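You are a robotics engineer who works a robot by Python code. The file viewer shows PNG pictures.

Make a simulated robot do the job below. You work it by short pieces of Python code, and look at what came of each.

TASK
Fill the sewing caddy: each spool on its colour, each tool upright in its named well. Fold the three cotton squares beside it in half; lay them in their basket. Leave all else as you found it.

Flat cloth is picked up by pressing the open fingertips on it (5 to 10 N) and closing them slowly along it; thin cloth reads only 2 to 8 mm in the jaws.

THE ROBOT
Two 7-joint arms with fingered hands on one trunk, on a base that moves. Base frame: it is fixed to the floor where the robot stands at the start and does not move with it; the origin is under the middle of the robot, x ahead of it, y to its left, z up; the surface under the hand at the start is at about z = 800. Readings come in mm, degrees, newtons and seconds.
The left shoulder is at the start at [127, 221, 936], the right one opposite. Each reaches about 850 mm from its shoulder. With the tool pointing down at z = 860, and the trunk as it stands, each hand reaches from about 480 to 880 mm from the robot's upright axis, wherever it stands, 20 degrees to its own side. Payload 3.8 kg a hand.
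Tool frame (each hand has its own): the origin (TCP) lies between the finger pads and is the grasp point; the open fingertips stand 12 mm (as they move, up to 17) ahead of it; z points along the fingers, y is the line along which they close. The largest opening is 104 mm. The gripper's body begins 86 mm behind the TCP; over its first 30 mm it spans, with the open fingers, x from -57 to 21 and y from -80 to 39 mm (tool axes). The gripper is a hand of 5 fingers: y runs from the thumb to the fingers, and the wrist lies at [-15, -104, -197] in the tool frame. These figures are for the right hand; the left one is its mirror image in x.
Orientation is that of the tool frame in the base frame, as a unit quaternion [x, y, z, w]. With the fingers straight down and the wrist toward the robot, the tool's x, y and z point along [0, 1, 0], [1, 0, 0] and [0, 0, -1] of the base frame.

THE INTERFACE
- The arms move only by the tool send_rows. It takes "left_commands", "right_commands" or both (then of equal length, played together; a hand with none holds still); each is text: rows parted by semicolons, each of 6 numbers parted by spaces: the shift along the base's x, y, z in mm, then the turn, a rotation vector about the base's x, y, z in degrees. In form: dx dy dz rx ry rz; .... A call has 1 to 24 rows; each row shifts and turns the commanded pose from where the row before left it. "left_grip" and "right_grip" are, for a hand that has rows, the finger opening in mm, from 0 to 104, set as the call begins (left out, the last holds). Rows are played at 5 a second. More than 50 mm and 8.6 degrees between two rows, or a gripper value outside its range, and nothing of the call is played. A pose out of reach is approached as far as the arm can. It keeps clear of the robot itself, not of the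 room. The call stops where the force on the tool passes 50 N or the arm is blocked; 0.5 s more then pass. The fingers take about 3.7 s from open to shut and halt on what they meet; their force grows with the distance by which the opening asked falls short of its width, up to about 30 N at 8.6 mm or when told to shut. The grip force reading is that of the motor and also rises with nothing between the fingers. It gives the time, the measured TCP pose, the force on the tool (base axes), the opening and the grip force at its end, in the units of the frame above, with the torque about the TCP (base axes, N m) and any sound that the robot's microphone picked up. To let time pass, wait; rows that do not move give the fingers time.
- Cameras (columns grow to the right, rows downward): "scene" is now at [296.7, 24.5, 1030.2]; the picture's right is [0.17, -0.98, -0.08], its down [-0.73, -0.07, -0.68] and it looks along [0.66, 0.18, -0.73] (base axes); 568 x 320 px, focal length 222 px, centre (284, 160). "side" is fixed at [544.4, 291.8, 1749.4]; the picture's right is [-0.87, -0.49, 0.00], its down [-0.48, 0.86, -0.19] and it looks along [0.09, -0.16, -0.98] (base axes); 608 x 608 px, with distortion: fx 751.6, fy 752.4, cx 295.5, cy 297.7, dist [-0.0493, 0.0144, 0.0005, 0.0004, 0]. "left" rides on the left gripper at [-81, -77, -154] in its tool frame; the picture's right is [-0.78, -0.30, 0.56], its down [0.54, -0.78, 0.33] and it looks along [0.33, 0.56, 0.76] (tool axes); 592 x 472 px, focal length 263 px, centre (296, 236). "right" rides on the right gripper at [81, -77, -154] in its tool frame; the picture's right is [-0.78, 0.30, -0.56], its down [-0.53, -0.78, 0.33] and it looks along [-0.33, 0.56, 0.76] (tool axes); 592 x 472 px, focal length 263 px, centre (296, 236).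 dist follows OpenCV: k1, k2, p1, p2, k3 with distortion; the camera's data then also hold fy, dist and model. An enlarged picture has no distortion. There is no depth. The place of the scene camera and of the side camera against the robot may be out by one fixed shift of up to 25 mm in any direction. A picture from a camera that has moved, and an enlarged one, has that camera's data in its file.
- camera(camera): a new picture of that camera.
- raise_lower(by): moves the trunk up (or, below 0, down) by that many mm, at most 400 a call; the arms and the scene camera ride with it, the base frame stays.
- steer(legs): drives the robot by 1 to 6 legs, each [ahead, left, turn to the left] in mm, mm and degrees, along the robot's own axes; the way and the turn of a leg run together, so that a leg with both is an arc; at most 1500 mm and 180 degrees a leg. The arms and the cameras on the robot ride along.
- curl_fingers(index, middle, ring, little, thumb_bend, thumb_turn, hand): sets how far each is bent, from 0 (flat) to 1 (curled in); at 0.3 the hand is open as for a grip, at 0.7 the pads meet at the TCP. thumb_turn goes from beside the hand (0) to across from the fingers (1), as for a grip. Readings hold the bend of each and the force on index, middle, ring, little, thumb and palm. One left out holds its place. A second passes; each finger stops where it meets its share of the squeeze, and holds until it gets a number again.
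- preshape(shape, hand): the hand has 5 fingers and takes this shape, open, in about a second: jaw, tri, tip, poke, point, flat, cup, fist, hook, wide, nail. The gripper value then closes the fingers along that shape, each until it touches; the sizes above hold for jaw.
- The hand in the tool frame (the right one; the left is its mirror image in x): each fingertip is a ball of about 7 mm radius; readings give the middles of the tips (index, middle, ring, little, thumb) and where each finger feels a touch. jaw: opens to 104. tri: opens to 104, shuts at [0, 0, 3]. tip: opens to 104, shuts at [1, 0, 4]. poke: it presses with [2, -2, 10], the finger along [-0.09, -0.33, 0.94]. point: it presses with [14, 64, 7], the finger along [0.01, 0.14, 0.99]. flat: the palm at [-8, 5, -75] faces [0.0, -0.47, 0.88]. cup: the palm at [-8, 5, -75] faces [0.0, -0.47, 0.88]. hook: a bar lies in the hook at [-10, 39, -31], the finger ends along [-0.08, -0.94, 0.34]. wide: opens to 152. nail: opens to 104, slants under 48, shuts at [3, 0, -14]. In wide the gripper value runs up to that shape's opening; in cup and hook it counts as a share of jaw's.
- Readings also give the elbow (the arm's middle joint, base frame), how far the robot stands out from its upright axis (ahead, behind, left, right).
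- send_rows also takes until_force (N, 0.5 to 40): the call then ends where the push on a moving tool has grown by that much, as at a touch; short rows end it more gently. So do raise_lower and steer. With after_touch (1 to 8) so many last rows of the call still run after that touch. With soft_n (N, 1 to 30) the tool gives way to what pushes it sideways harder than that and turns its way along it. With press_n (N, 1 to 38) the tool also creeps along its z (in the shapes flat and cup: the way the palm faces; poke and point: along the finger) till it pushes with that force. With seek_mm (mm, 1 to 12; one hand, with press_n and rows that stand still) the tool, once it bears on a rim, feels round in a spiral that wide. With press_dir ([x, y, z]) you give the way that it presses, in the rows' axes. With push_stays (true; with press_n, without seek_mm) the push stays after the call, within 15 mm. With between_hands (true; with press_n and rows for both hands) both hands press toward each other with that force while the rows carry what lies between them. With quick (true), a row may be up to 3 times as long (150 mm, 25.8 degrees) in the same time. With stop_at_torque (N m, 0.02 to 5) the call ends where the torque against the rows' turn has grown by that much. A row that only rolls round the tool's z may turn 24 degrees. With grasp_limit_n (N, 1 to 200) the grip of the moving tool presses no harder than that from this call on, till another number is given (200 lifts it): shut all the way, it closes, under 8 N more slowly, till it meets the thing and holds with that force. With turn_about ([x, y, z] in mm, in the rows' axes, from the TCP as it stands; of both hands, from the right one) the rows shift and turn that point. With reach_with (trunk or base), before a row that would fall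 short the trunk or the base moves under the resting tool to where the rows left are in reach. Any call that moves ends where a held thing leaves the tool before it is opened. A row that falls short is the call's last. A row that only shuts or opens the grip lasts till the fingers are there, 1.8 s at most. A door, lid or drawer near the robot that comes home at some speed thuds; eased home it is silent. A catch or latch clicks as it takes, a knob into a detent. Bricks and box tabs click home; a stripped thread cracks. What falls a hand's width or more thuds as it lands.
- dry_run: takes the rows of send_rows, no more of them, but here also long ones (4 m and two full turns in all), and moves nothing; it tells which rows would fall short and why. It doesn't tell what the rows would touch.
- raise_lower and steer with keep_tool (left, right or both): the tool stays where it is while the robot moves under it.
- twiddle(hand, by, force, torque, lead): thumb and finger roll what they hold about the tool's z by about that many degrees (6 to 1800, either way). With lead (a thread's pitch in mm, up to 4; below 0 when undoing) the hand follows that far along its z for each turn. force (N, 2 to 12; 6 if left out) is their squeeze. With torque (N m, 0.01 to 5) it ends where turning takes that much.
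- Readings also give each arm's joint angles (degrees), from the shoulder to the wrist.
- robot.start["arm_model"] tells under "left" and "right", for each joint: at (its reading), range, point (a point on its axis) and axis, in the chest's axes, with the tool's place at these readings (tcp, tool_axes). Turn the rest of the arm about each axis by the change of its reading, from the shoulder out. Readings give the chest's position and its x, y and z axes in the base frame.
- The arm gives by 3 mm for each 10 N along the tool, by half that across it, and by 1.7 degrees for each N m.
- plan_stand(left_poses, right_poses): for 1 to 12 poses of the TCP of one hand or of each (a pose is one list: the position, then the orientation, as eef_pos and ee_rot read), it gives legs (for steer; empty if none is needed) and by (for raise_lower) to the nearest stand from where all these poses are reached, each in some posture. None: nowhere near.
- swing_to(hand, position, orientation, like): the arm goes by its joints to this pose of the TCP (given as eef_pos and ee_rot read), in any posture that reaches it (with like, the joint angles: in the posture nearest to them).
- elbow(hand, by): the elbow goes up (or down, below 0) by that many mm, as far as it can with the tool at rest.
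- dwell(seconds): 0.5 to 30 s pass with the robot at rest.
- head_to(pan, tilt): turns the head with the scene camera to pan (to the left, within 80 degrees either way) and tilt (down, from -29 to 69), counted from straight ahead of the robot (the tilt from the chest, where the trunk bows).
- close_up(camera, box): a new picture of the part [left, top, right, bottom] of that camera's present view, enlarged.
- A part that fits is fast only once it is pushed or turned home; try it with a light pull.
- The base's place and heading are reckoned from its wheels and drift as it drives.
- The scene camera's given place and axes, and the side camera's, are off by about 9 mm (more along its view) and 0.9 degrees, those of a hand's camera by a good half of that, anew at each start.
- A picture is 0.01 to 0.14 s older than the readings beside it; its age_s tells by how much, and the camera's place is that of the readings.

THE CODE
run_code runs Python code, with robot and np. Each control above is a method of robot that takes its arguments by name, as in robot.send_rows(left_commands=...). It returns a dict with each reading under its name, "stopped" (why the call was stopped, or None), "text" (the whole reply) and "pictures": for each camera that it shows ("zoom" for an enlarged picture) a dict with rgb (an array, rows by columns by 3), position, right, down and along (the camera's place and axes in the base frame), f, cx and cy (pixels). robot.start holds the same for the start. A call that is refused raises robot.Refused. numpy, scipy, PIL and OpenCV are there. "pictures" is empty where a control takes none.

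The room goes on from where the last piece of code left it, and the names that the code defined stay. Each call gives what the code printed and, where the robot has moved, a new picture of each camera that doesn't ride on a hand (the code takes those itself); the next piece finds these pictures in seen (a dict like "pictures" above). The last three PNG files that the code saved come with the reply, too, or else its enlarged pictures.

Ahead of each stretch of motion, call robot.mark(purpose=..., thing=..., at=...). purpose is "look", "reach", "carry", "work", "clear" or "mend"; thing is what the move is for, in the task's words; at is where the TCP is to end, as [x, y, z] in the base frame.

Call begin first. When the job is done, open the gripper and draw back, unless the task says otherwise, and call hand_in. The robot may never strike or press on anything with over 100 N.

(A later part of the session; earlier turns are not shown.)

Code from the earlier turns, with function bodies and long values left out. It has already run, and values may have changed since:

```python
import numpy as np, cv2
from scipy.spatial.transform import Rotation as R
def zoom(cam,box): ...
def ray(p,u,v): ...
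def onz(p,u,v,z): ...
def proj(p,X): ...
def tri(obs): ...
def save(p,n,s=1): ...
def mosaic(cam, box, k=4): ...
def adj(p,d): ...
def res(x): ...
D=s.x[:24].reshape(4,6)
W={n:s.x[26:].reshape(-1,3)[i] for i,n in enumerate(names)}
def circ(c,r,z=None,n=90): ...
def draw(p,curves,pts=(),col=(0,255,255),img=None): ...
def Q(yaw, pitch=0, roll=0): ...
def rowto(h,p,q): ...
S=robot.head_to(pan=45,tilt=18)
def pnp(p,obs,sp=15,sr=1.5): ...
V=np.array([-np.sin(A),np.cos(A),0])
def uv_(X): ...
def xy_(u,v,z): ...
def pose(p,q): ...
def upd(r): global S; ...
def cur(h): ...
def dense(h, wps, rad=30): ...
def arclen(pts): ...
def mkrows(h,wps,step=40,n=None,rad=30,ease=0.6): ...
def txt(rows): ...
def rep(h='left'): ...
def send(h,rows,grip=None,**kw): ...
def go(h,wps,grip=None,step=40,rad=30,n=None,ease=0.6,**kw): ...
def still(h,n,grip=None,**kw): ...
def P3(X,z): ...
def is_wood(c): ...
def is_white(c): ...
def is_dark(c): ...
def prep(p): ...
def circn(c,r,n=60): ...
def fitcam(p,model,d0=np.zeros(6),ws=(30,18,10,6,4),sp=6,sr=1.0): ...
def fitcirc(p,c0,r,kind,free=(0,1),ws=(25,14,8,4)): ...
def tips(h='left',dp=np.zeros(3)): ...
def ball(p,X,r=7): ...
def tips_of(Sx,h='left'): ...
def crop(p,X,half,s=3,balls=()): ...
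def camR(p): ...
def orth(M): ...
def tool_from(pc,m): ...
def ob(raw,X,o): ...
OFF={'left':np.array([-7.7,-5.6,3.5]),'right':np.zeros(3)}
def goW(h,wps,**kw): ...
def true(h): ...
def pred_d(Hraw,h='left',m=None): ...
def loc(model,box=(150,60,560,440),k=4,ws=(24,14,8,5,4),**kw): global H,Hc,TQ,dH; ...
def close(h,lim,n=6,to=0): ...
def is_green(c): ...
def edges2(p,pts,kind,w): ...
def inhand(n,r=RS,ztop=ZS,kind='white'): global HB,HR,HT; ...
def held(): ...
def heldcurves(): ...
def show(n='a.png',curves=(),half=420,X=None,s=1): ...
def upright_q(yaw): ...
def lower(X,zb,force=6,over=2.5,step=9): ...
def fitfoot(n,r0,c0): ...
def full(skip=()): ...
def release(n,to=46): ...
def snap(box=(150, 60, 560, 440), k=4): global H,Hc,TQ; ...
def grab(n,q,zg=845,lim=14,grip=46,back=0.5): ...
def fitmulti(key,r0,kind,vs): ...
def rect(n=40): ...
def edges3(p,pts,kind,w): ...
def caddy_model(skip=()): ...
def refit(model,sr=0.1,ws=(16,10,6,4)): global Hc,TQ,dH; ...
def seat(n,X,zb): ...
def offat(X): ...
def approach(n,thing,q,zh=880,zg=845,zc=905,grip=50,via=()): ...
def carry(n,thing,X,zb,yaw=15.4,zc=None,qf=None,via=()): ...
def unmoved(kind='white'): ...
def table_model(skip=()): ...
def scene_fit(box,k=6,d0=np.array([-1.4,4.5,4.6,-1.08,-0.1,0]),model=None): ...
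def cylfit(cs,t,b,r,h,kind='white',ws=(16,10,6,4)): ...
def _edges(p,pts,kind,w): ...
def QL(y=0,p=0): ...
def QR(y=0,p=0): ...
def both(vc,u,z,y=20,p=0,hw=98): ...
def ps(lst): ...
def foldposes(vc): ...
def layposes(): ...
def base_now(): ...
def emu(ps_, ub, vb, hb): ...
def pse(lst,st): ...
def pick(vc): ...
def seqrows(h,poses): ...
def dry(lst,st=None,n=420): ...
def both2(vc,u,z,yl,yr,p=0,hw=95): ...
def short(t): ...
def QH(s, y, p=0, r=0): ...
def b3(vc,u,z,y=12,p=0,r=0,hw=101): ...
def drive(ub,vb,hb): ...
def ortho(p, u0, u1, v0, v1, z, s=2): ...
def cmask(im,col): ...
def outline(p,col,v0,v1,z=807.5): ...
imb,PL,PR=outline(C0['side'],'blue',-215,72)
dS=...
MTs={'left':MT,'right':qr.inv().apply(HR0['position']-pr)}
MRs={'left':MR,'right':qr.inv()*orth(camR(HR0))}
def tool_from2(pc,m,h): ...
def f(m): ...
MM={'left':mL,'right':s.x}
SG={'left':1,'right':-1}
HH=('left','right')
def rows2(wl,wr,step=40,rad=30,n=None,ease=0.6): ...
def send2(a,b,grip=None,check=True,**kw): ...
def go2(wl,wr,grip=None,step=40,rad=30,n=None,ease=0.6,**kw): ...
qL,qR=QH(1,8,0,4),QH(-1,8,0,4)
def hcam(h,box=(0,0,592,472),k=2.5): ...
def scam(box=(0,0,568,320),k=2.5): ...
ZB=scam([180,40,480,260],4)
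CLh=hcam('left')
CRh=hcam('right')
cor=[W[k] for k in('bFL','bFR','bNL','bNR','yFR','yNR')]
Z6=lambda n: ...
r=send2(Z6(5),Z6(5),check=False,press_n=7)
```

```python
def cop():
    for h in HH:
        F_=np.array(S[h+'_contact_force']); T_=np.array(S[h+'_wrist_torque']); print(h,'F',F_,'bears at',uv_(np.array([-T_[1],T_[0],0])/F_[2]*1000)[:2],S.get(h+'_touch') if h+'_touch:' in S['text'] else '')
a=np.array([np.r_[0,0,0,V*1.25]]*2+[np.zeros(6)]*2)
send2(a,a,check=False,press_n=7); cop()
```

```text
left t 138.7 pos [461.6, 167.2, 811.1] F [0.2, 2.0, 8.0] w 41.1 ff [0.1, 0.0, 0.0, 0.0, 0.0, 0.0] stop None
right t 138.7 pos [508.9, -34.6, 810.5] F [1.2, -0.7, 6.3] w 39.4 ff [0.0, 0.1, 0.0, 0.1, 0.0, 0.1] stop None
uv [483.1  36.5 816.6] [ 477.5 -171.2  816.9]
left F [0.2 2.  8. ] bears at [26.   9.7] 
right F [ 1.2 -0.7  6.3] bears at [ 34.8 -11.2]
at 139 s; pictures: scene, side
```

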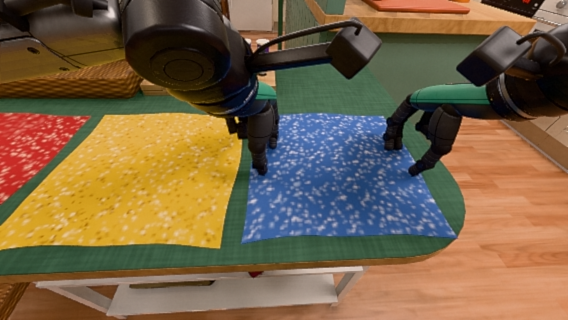

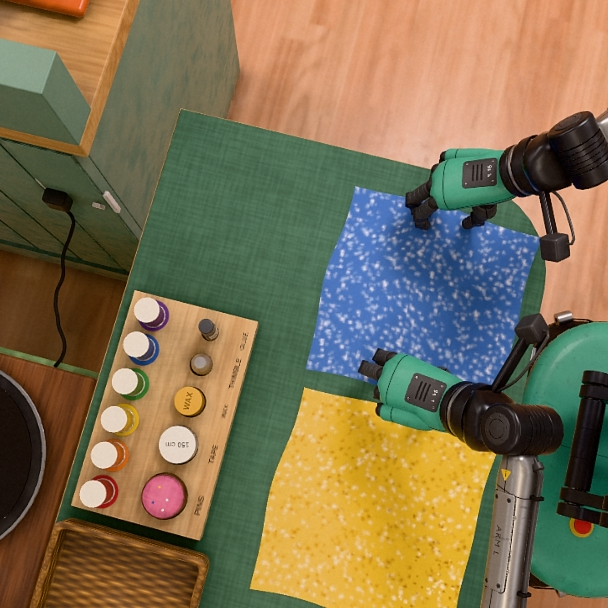

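```python
a=np.array([np.r_[0,0,0,-V*1.2]]+[np.zeros(6)]*2)
send2(a,a,check=False,press_n=8); cop()
for h in HH: print(np.degrees((cur(h)[1]*QH(SG[h],8,0,4).inv()).as_rotvec())@V)
```

```text
left t 139.8 pos [461.2, 167.1, 811.0] F [0.1, 0.0, 6.8] w 40.9 ff [0.1, 0.0, 0.1, 0.0, 0.0, 0.1] stop None
right t 139.8 pos [508.3, -34.8, 810.2] F [0.3, -0.2, 7.1] w 39.8 ff [0.0, 0.1, 0.0, 0.0, 0.0, 0.1] stop None
uv [482.7  36.5 816.5] [ 476.8 -171.2  816.6]
left F [0.1 0.  6.8] bears at [17.4 13.5] 
right F [ 0.3 -0.2  7.1] bears at [33.7 -4.9] 
0.9465519751146265
0.644104744699976
at 140 s; pictures: scene, side
```

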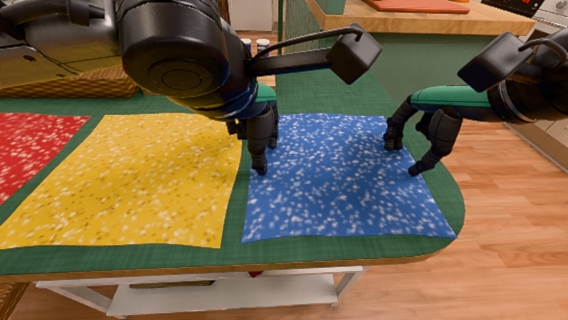

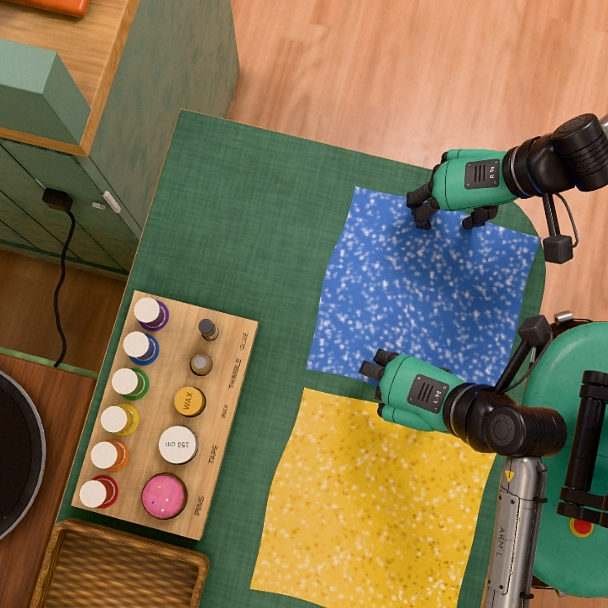

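```python
a=Z6(10); b=Z6(10); a[0,3:]=-V*0.25; b[0,3:]=-V*0.55
send2(a,b,grip=0,check=False,press_n=8,grasp_limit_n=25); cop(); print(S['left_fingertips'],S['right_fingertips'])
save(scam([200,80,480,260],4),'a.png'); save(zoom('left',[200,150,440,390]),'b.png',1.3); save(zoom('right',[160,150,400,390]),'c.png',1.3)
```

```text
left t 142.3 pos [461.1, 166.0, 807.9] F [-0.1, -1.8, 2.8] w 4.4 ff [0.0, 0.0, 0.0, 0.0, 0.0, 0.2] stop None
right t 142.3 pos [507.3, -34.6, 808.7] F [-2.0, 0.3, 4.9] w 0.0 ff [0.0, 0.1, 0.1, 0.1, 0.0, 0.0] stop None
uv [482.3  35.5 813.4] [ 475.9 -170.8  815.1]
left F [-0.1 -1.8  2.8] bears at [ 9.5 34.4] 
right F [-2.   0.3  4.9] bears at [-12.1   9.7] 
[[-7.4, -4.0, 2.1], [10.3, 11.2, 0.7], [25.0, -7.2, -59.7], [35.6, -6.8, -66.5], [1.9, -1.0, -1.2]] [[9.3, -3.7, 2.0], [-7.9, -2.6, 1.6], [-25.5, -6.3, -57.5], [-36.6, -7.4, -63.9], [0.3, -13.4, 1.8]]
at 143 s; pictures: scene, side, a.png, b.png, c.png
```

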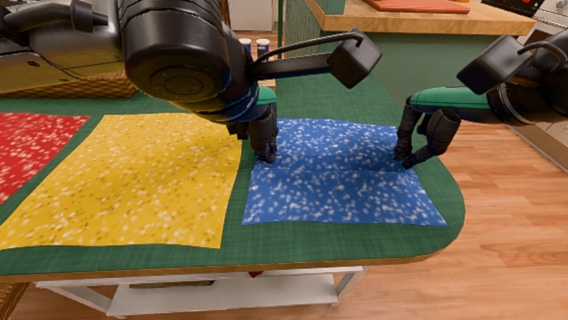

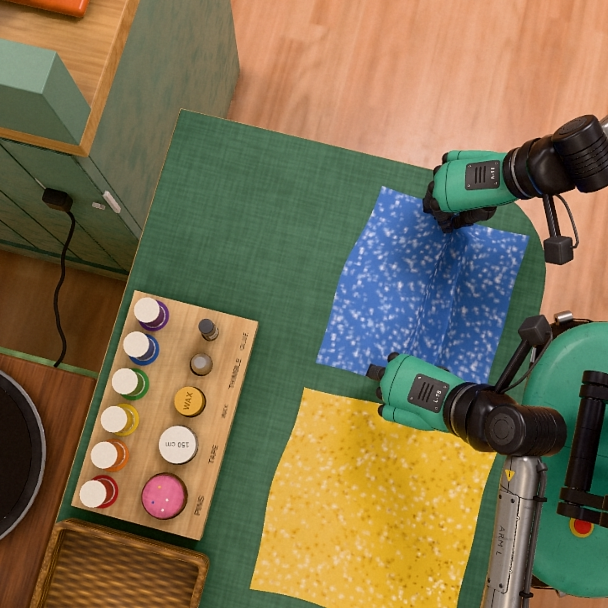

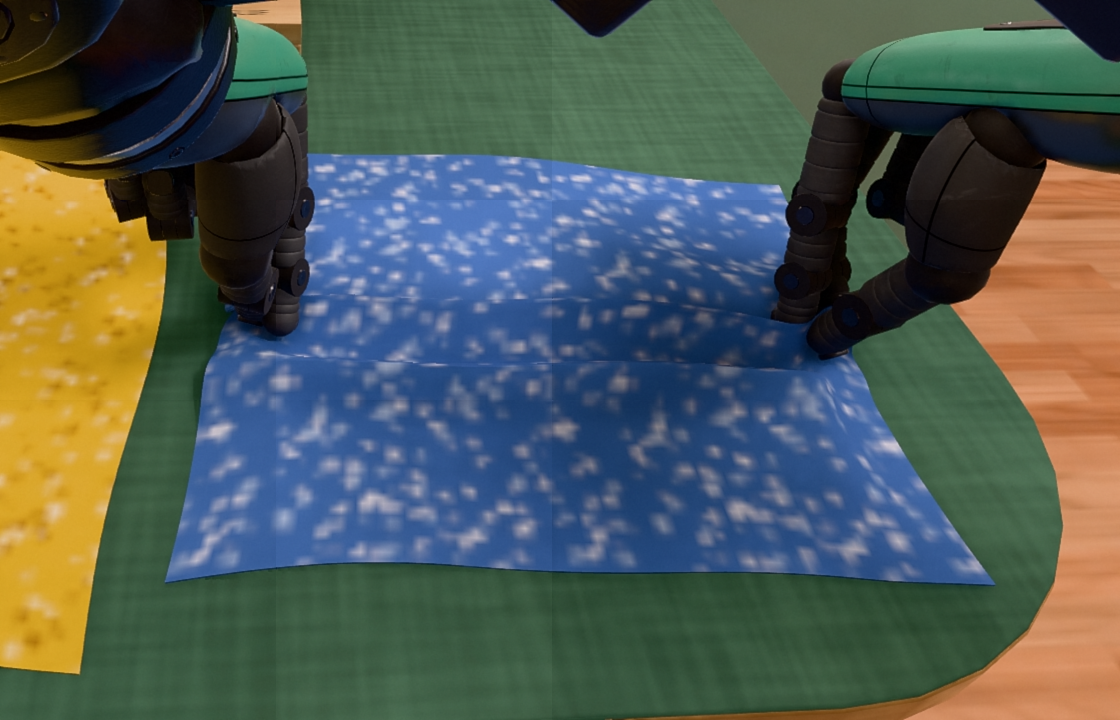

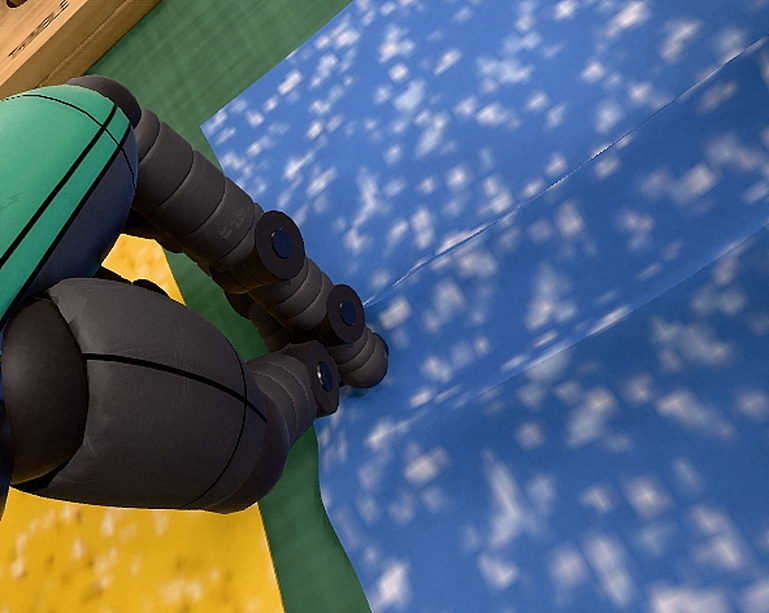

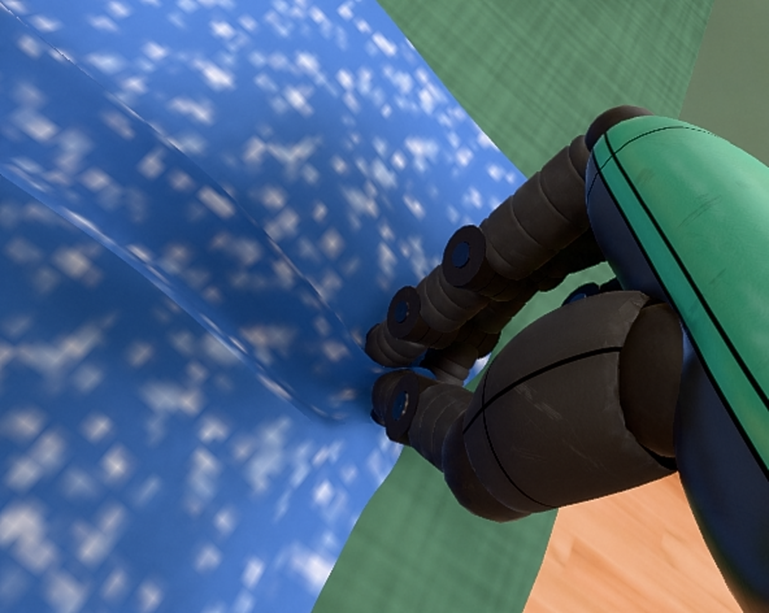

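```python
print(S['text'][:1800])
save(mosaic('scene',[235,125,300,185],6),'a.png',2.2); save(mosaic('scene',[370,125,445,190],6),'b.png',2)
save(mosaic('side',[300,170,550,430],4),'c.png')
```

```text
time: 142.3
left_eef_pos: [461.1, 166.0, 807.9]
left_ee_rot: [0.66, 0.75, -0.027, 0.027]
left_contact_force: [-0.1, -1.8, 2.8]
left_mean force: [0.97, -0.54, 6.44]
left_wrist_torque: [0.1, 0.0, 0.04]
left_grip_width: 4.4
left_finger_force: 25.3
left_shape: tri
left_bend: [0.72, 0.69, 0.98, 0.99, 0.7, 1.0]
left_finger forces: [0.0, 0.0, 0.0, 0.0, 0.0, 0.2]
left_fingertips: [[-7.4, -4.0, 2.1], [10.3, 11.2, 0.7], [25.0, -7.2, -59.7], [35.6, -6.8, -66.5], [1.9, -1.0, -1.2]]
left_joint angles: [116.8, 36.7, -80.7, 119.5, 62.5, -85.1, 76.3]
left_elbow: [209.9, 474.0, 953.0]
right_eef_pos: [507.3, -34.6, 808.7]
right_ee_rot: [0.546, 0.837, 0.017, -0.03]
right_contact_force: [-2.0, 0.3, 4.9]
right_mean force: [-0.7, 0.11, 7.92]
right_wrist_torque: [0.03, 0.07, 0.0]
right_grip_width: 0.0
right_finger_force: 24.9
right_shape: tri
right_bend: [0.71, 0.73, 0.97, 0.98, 0.64, 1.0]
right_finger forces: [0.0, 0.1, 0.1, 0.1, 0.0, 0.0]
right_fingertips: [[9.3, -3.7, 2.0], [-7.9, -2.6, 1.6], [-25.5, -6.3, -57.5], [-36.6, -7.4, -63.9], [0.3, -13.4, 1.8]]
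right_joint angles: [130.4, 74.0, -94.0, 129.8, -105.0, 68.9, -127.8]
right_elbow: [291.1, -400.9, 964.8]
left joints allow a turn about the tool's z of: [220.0, -140.0]
right joints allow a turn about the tool's z of: [310.0, -30.0]
trunk travel left (down, up): [-52.0, 405.0]
robot x, y, heading: [-58.9, 17.6, 15.2]
stands out: [600.0, 380.0, 430.0, 560.0]
chest position: [26.8, 40.0, 953.9]
chest axes: [[0.8801, 0.2336, -0.4134], [-0.2566, 0.9665, 0.0], [0.3996, 0.1061, 0.9105]]
head pan, tilt: [-3.0, 20.0]
at 143 s; pictures: a.png, b.png, c.png
```

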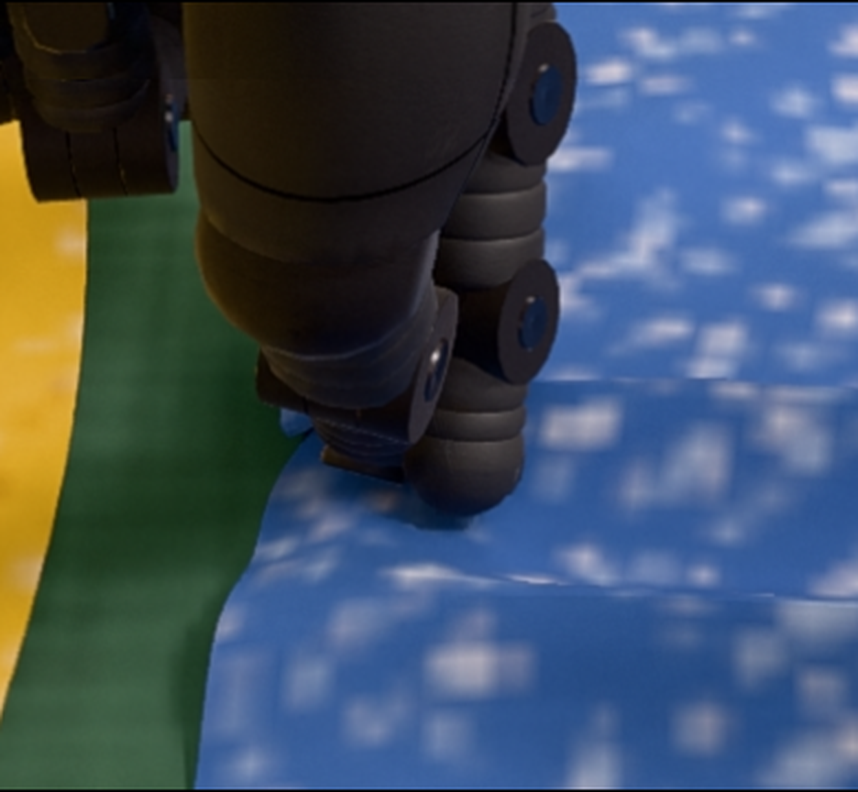

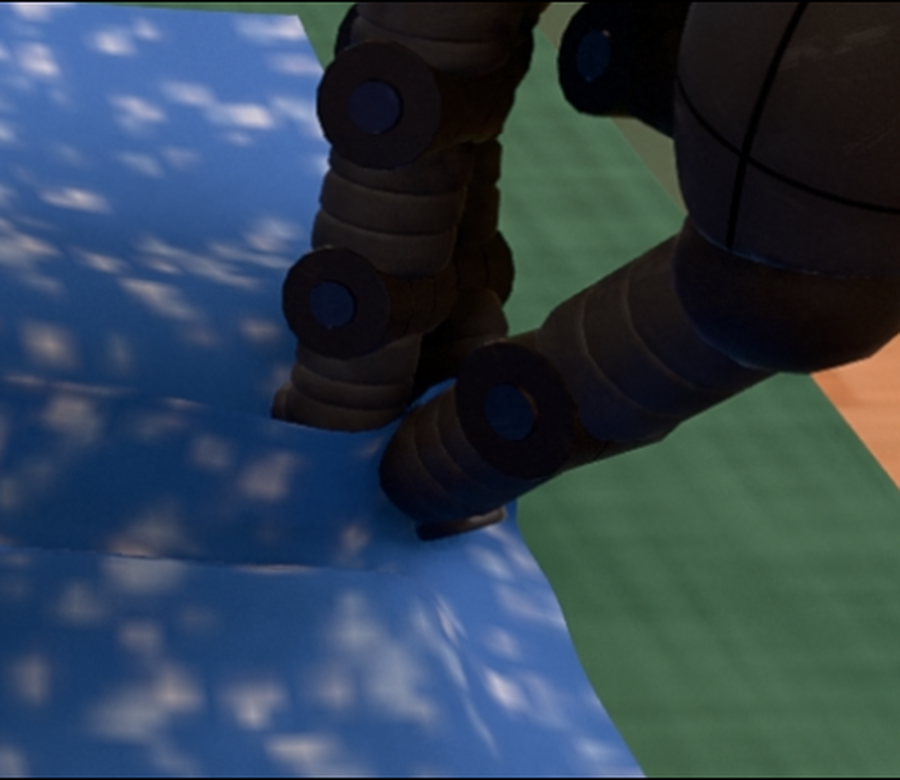

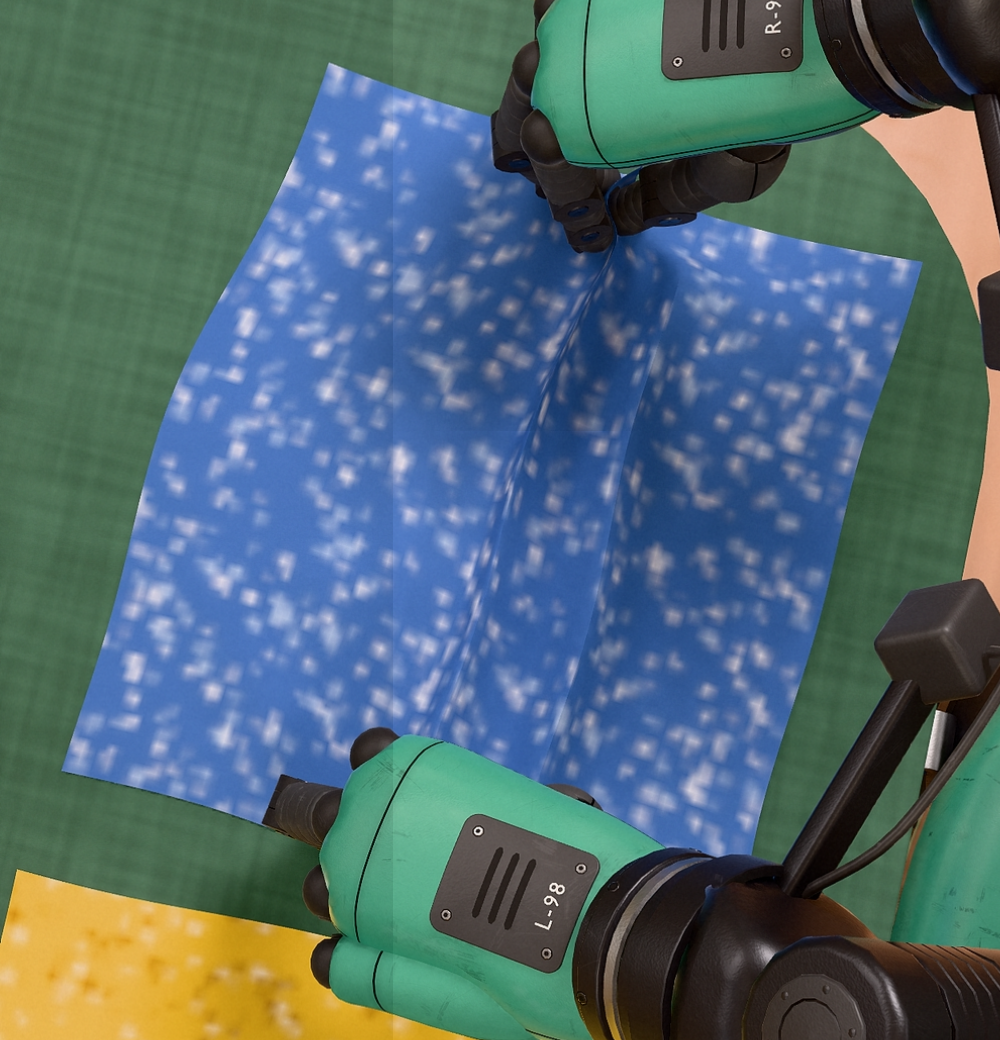

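```python
pl,pr=true('left'),true('right')
go2([(pl+[0,0,45],None)],[(pr+[0,0,45],None)],n=5)
save(scam([200,60,480,260],4),'a.png'); save(zoom('left',[200,0,592,390]),'b.png',1.3); save(zoom('right',[0,0,400,390]),'c.png',1.3)
```

```text
left t 143.9 pos [461.2, 166.9, 846.0] F [0.0, 0.2, 0.9] w 2.0 ff [0.0, 0.0, 0.0, 0.1, 0.1, 0.0] stop stopped in row 5 (left hand): the held thing left the tool; the commanded pose is now the measured one
right t 143.9 pos [508.1, -34.4, 844.9] F [-0.2, 0.3, -0.2] w 0.0 ff [0.0, 0.0, 0.0, 0.1, 0.0, 0.0] stop stopped in row 5 (left hand): the held thing left the tool; the commanded pose is now the measured one
uv [482.7  36.3 851.5] [ 476.7 -170.8  851.3]
at 144 s; pictures: scene, side, a.png, b.png, c.png
```

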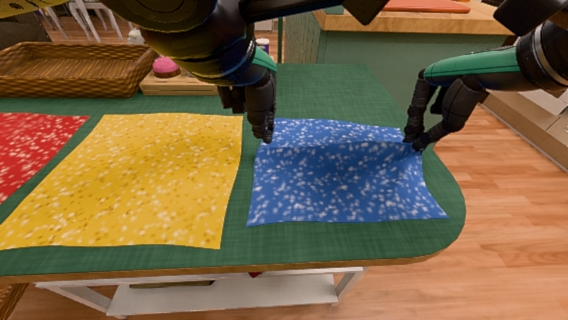

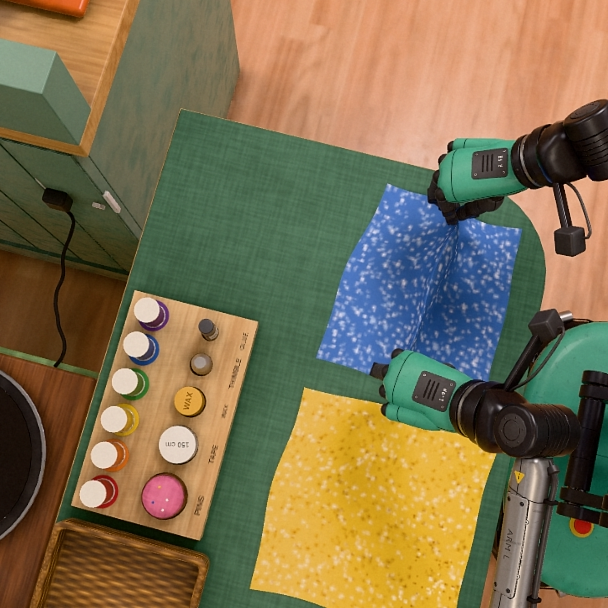

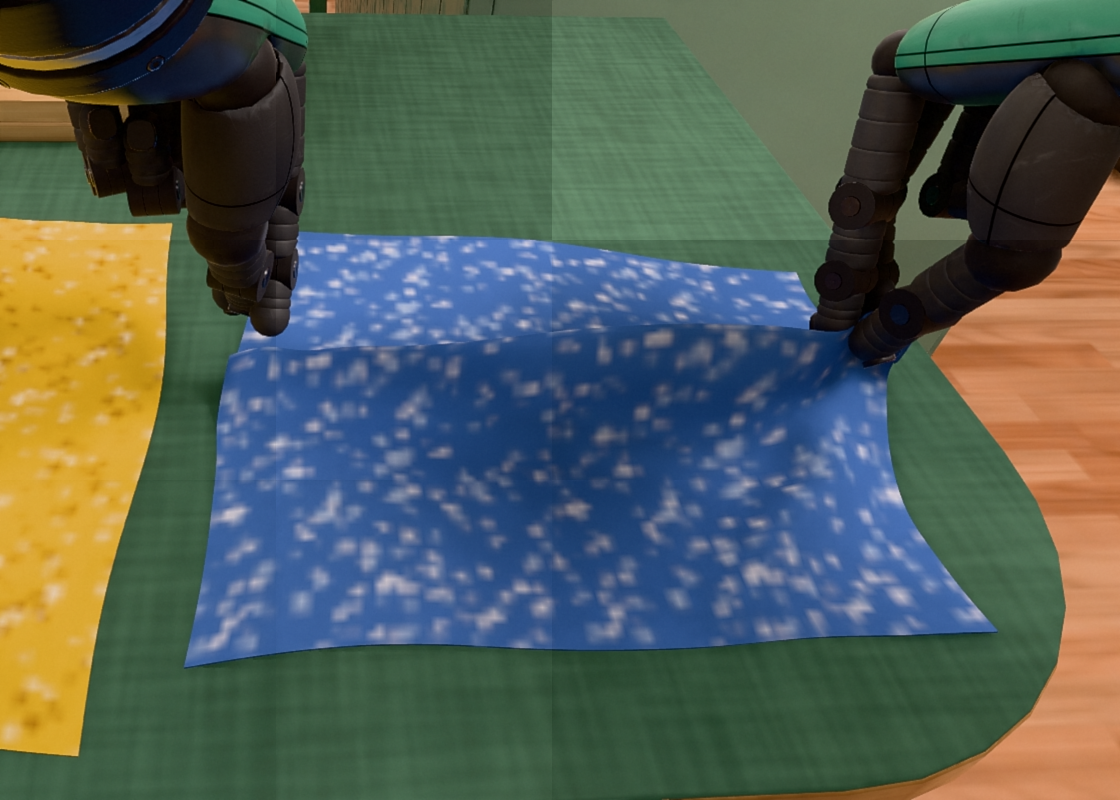

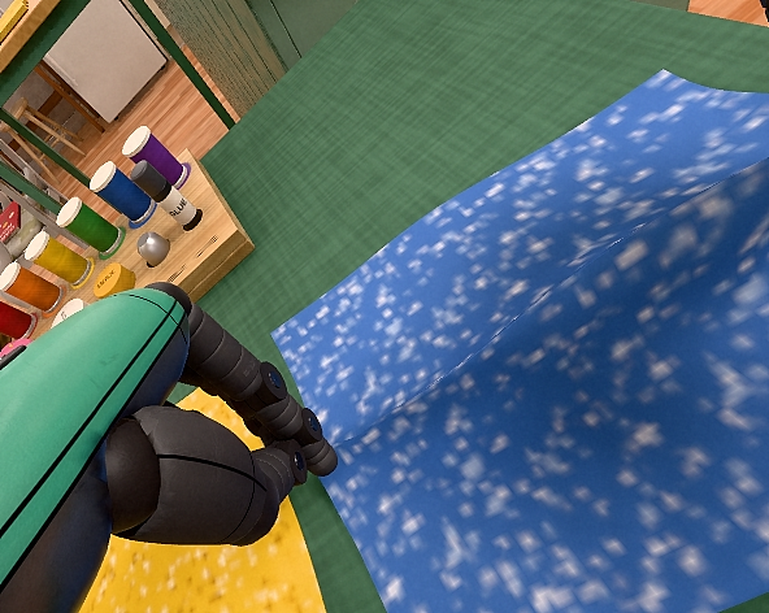

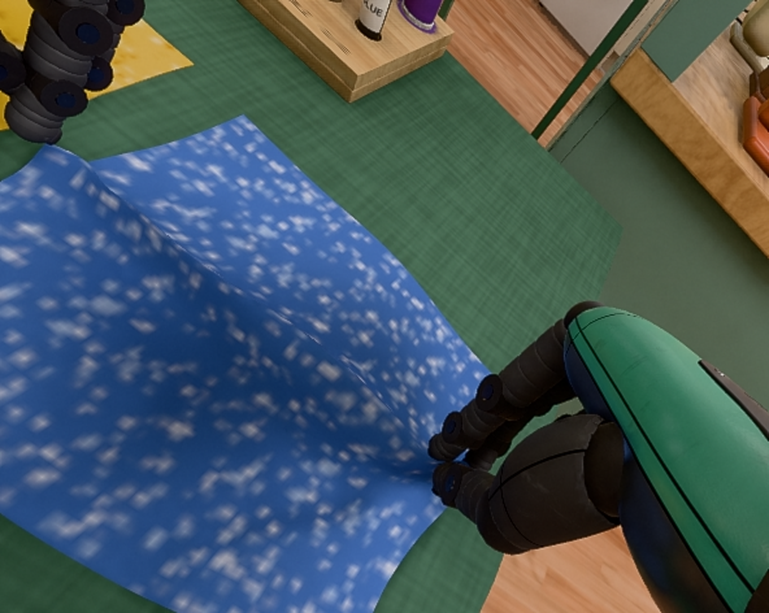

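```python
ZB=scam([200,60,480,260],4); CRh=hcam('right',[0,0,400,390],3); CLh=hcam('left',[200,0,592,472],3); SD=adj(mosaic('side',[290,170,550,430],4),D[0])
save(CRh,'a.png'); save(CLh,'b.png'); save(SD,'c.png')
for n,px in dict(NL=(184,667),NR=(997,631),FR=(797,273)).items(): print(n,uv_(onz(ZB,*px,806.5)))
```

```text
NL [377.9  59.4 806.5]
NR [ 380.7 -189.6  806.5]
FR [ 562.  -204.6  806.5]
at 144 s; pictures: a.png, b.png, c.png
```

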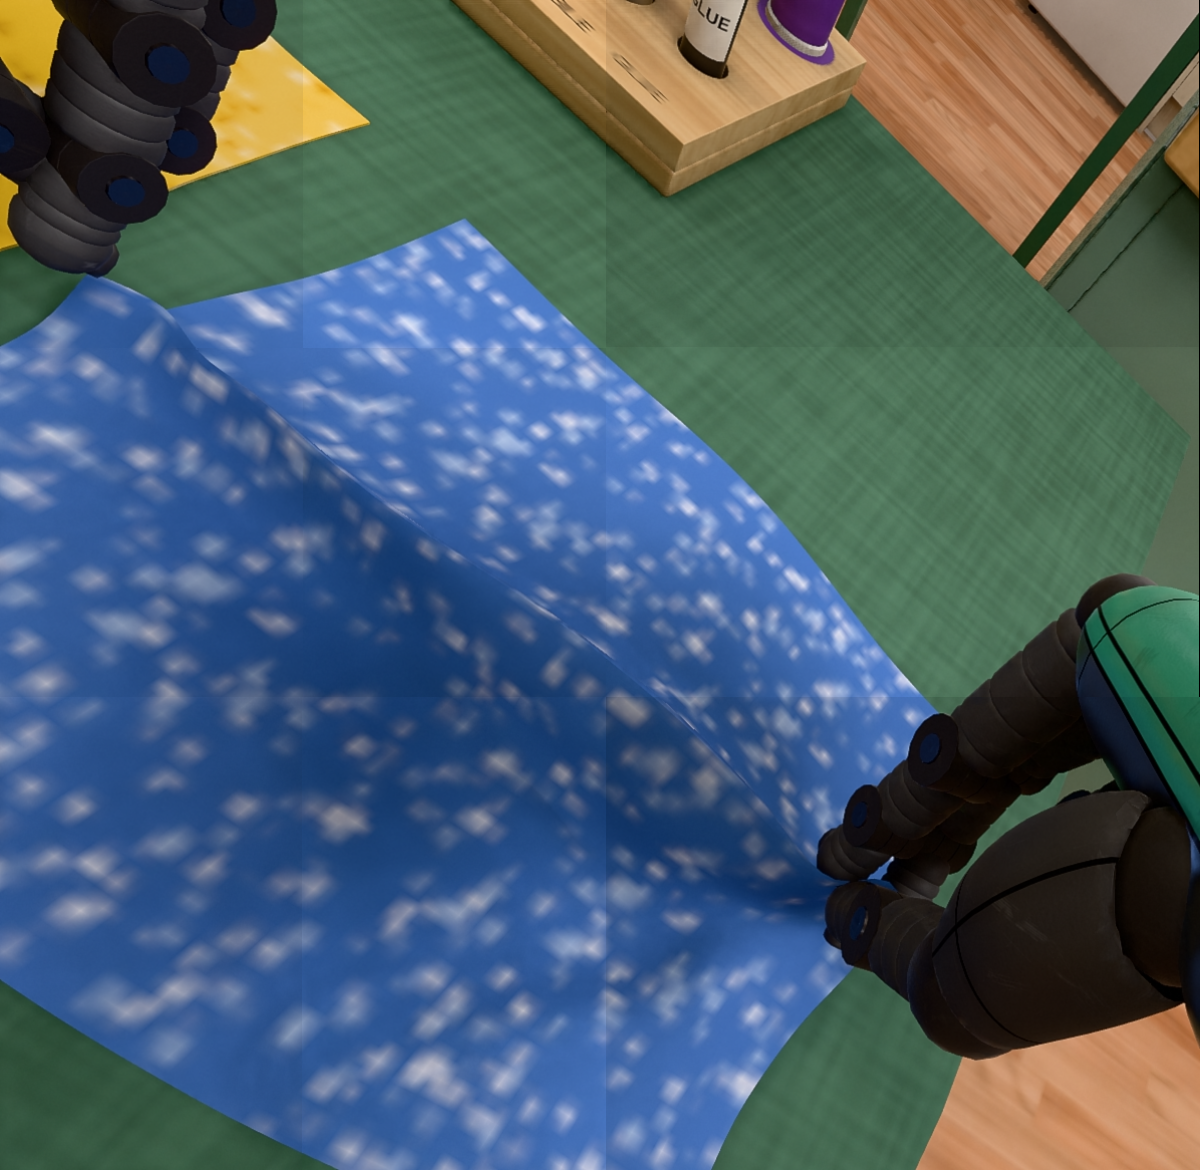

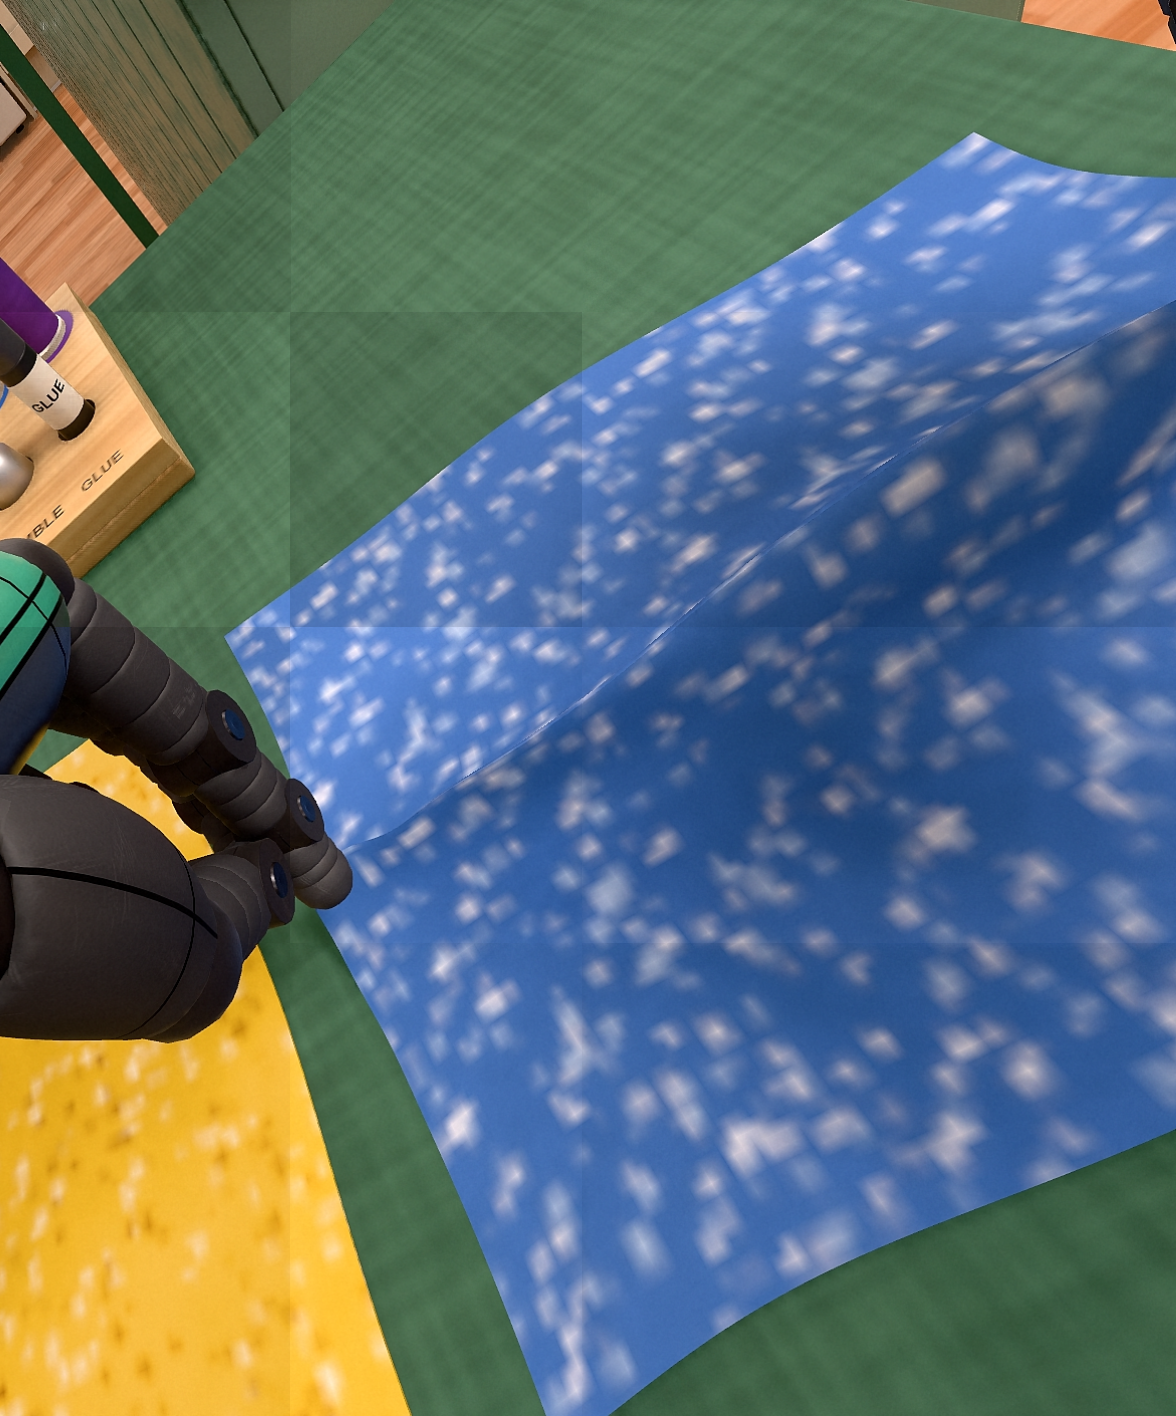

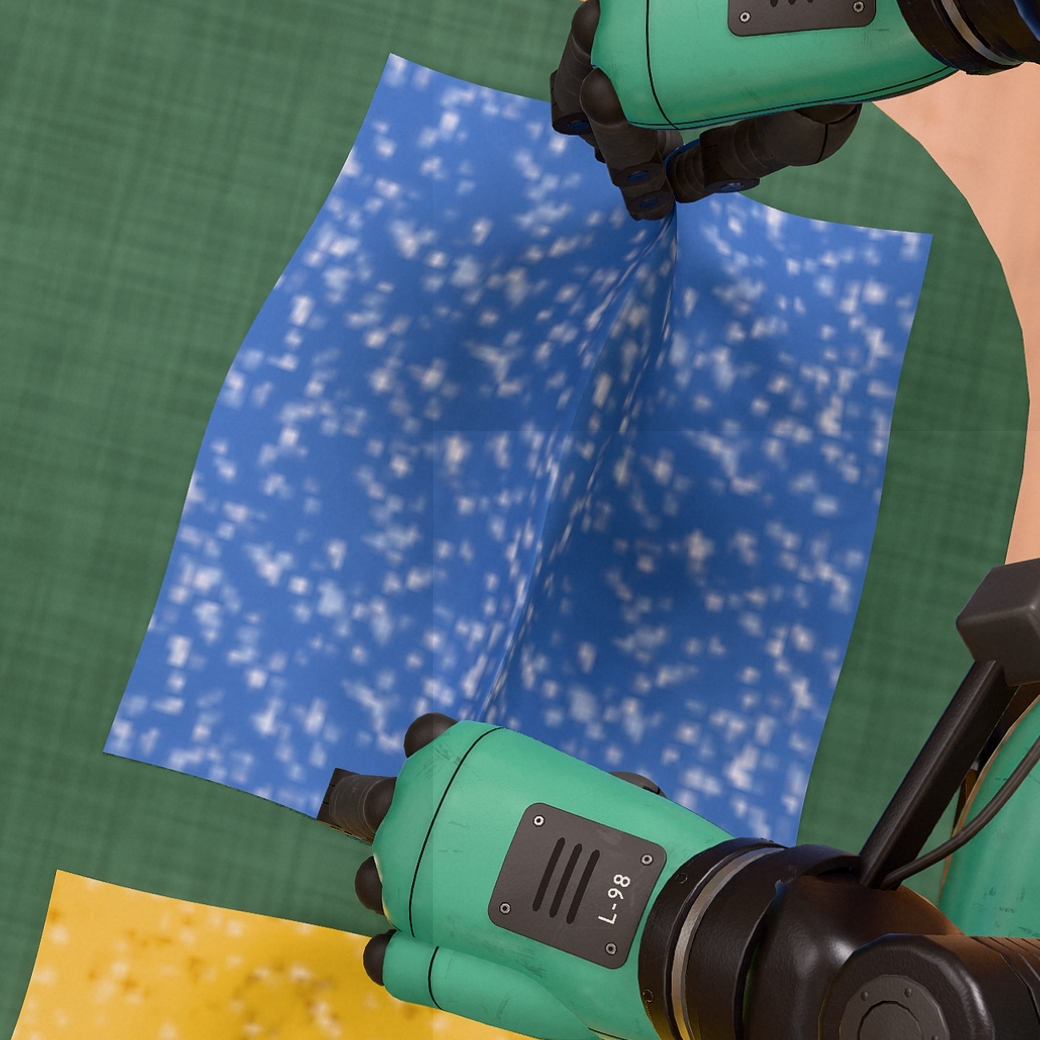

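```python
X,e=tri([(ZB,229,356),(CRh,89,275)]); print('crest at edge',uv_(X),e)
X,e=tri([(CLh,385,836),(CRh,165,308)]); print('crest kink',uv_(X),e)
print('FL',uv_(onz(SD,103,752,807)),uv_(onz(CRh,465,218,807)),uv_(onz(CLh,224,636,807)),'yFR',uv_(onz(CRh,370,123,807)),uv_(W['yFR']))
print('FR',uv_(onz(SD,390,53,807)),'NR',uv_(onz(SD,932,235,807)))
for px,z in [((490,715),828),((530,590),832),((560,450),838)]: print(uv_(onz(SD,*px,z)))
print(uv_(tips('right',OFF['right'])[4]),uv_(tips('right',OFF['right'])[0]))
```

```text
crest at edge [490.2  48.2 824. ] [0.9388799644991089, 0.938879964498862]
crest kink [480.2  15.9 847.8] [1.3005210706363715, 1.3005210706362993]
FL [596.5  40.1 807. ] [593.8  38.5 807. ] [595.2  36.9 807. ] yFR [598.   76.4 807. ] [601.4  78.9 807.1]
FR [ 561.5 -203.7  807. ] NR [ 378.8 -187.7  807. ]
[485.2   2.1 828. ]
[482.3 -37.7 832. ]
[483.7 -81.2 838. ]
[ 464.4 -171.2  849.8] [ 475.2 -163.2  848.7]
at 144 s; pictures: none, as the robot has not moved
```

```python
qL=QH(1,8,-0.7,3)
robot.mark(purpose='mend',thing='blue cotton square',at=list(xy_(488,24,817)-OFF['left']))
goW('left',[(xy_(488,24,851),qL)],grip=40,n=5,ease=0.3)
goW('left',[(xy_(488,24,819),qL)],n=4)
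save(zoom('right',[0,0,200,160]),'a.png',1.3)
still('left',3,press_n=5); cop()
still('left',9,0,press_n=6,grasp_limit_n=25); cop(); print(S['left_fingertips'])
save(zoom('right',[0,0,200,160]),'b.png',1.3); save(zoom('left',[200,150,440,390]),'c.png',1.3)
```

```text
left t 145.5 pos [469.5, 156.8, 845.4] F [0.1, -0.3, 0.6] w 40.0 ff [0.1, 0.0, 0.0, 0.0, 0.1, 0.0] stop None
left t 146.6 pos [469.7, 155.8, 813.1] F [0.2, 0.0, 0.9] w 40.0 ff [0.1, 0.0, 0.1, 0.0, 0.0, 0.0] stop None
left t 147.4 pos [469.4, 155.5, 810.6] F [0.4, -0.1, 1.5] w 40.0 ff [0.0, 0.0, 0.0, 0.1, 0.0, 0.0] stop None
left F [ 0.4 -0.1  1.5] bears at [-10.4  37.4] 
right F [-0.3  0.  -0.2] bears at [-267.6  -30. ] 
left t 151.8 pos [468.9, 155.6, 809.7] F [-0.2, 0.0, 5.6] w 0.0 ff [0.1, 0.1, 0.0, 0.0, 0.0, 0.1] stop None
left F [-0.2  0.   5.6] bears at [-8.9  8. ] 
right F [-0.4  0.1  0.1] bears at [ 385.6 -106.2] 
[[-8.9, -0.8, 2.9], [9.5, -0.8, 2.2], [24.9, -5.3, -65.0], [37.3, -5.7, -70.1], [0.5, -13.4, 2.2]]
at 152 s; pictures: scene, side, a.png, b.png, c.png
```

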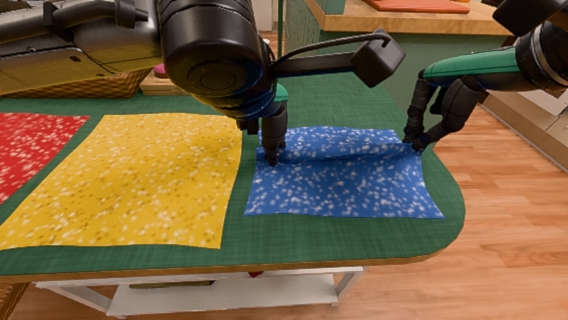

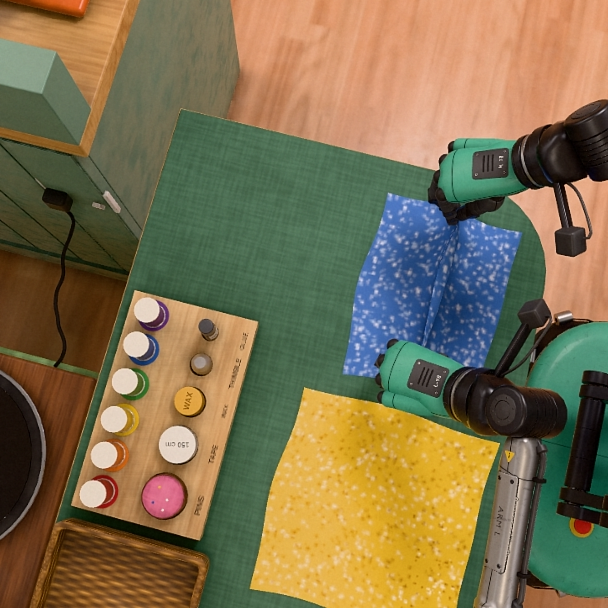

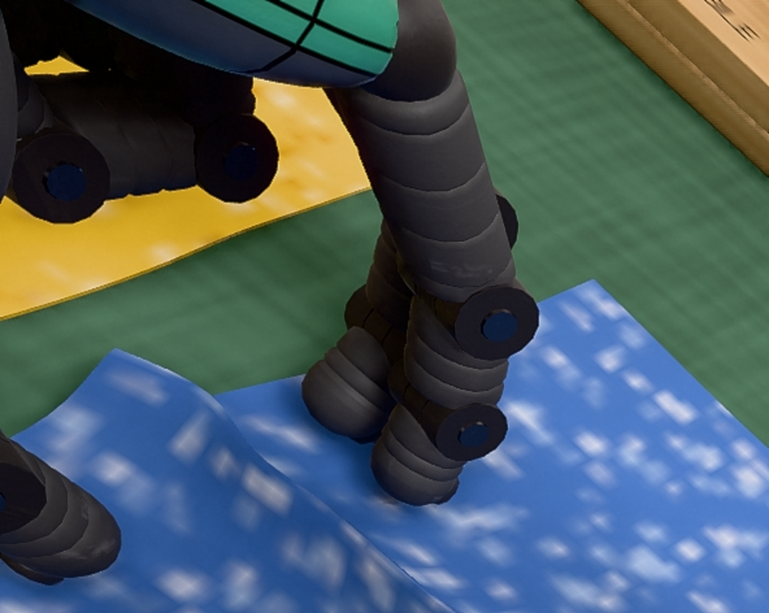

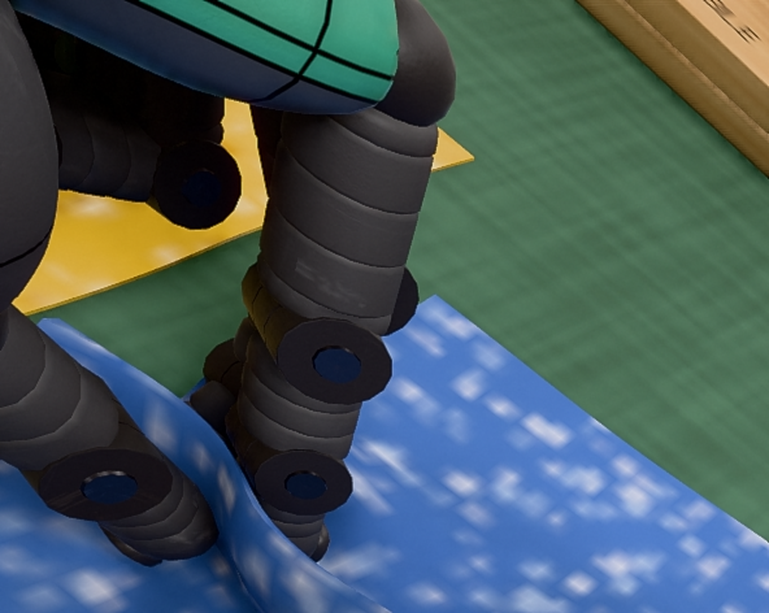

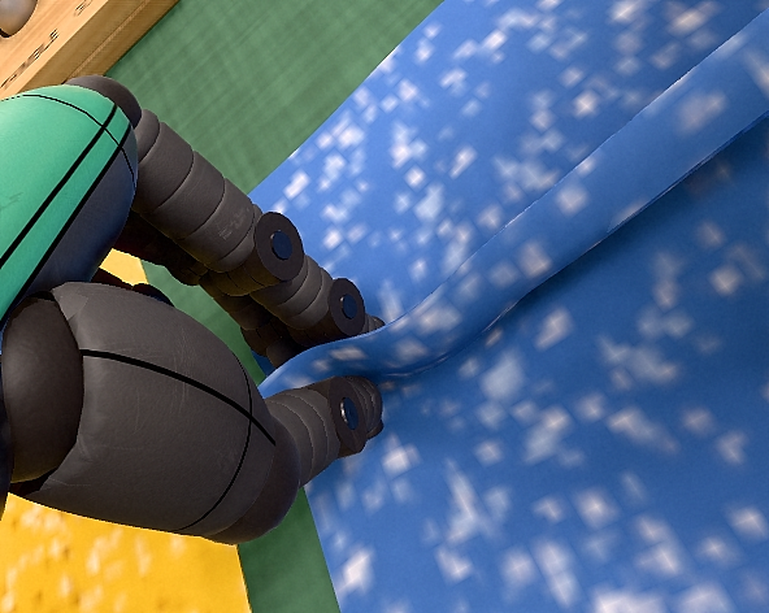

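```python
robot.mark(purpose='work',thing='blue cotton square',at=list(xy_(495,26,958)-OFF['left']))
qL,qR=QH(1,8,0,4),QH(-1,8,0,4)
go2([(xy_(490,25,880),qL),(xy_(497,26,958),qL)],[(xy_(483,-171,895),qR),(xy_(495,-171,966),qR)],n=10)
ZB=scam([150,0,568,260],3); save(ZB,'a.png'); CLh=hcam('left',[100,0,592,472],2); CRh=hcam('right',[0,0,492,472],2); save(CLh,'b.png'); save(CRh,'c.png')
```

```text
left t 154.3 pos [478.9, 160.9, 949.6] F [0.6, -0.4, 0.6] w 0.0 ff [0.0, 0.0, 0.1, 0.0, 0.0, 0.0] stop None
right t 154.3 pos [525.8, -30.0, 959.0] F [-0.5, 0.3, -0.2] w 0.0 ff [0.0, 0.1, 0.0, 0.0, 0.0, 0.1] stop None
uv [498.1  25.8 955.1] [ 495.  -171.2  965.4]
at 155 s; pictures: scene, side, a.png, b.png, c.png
```

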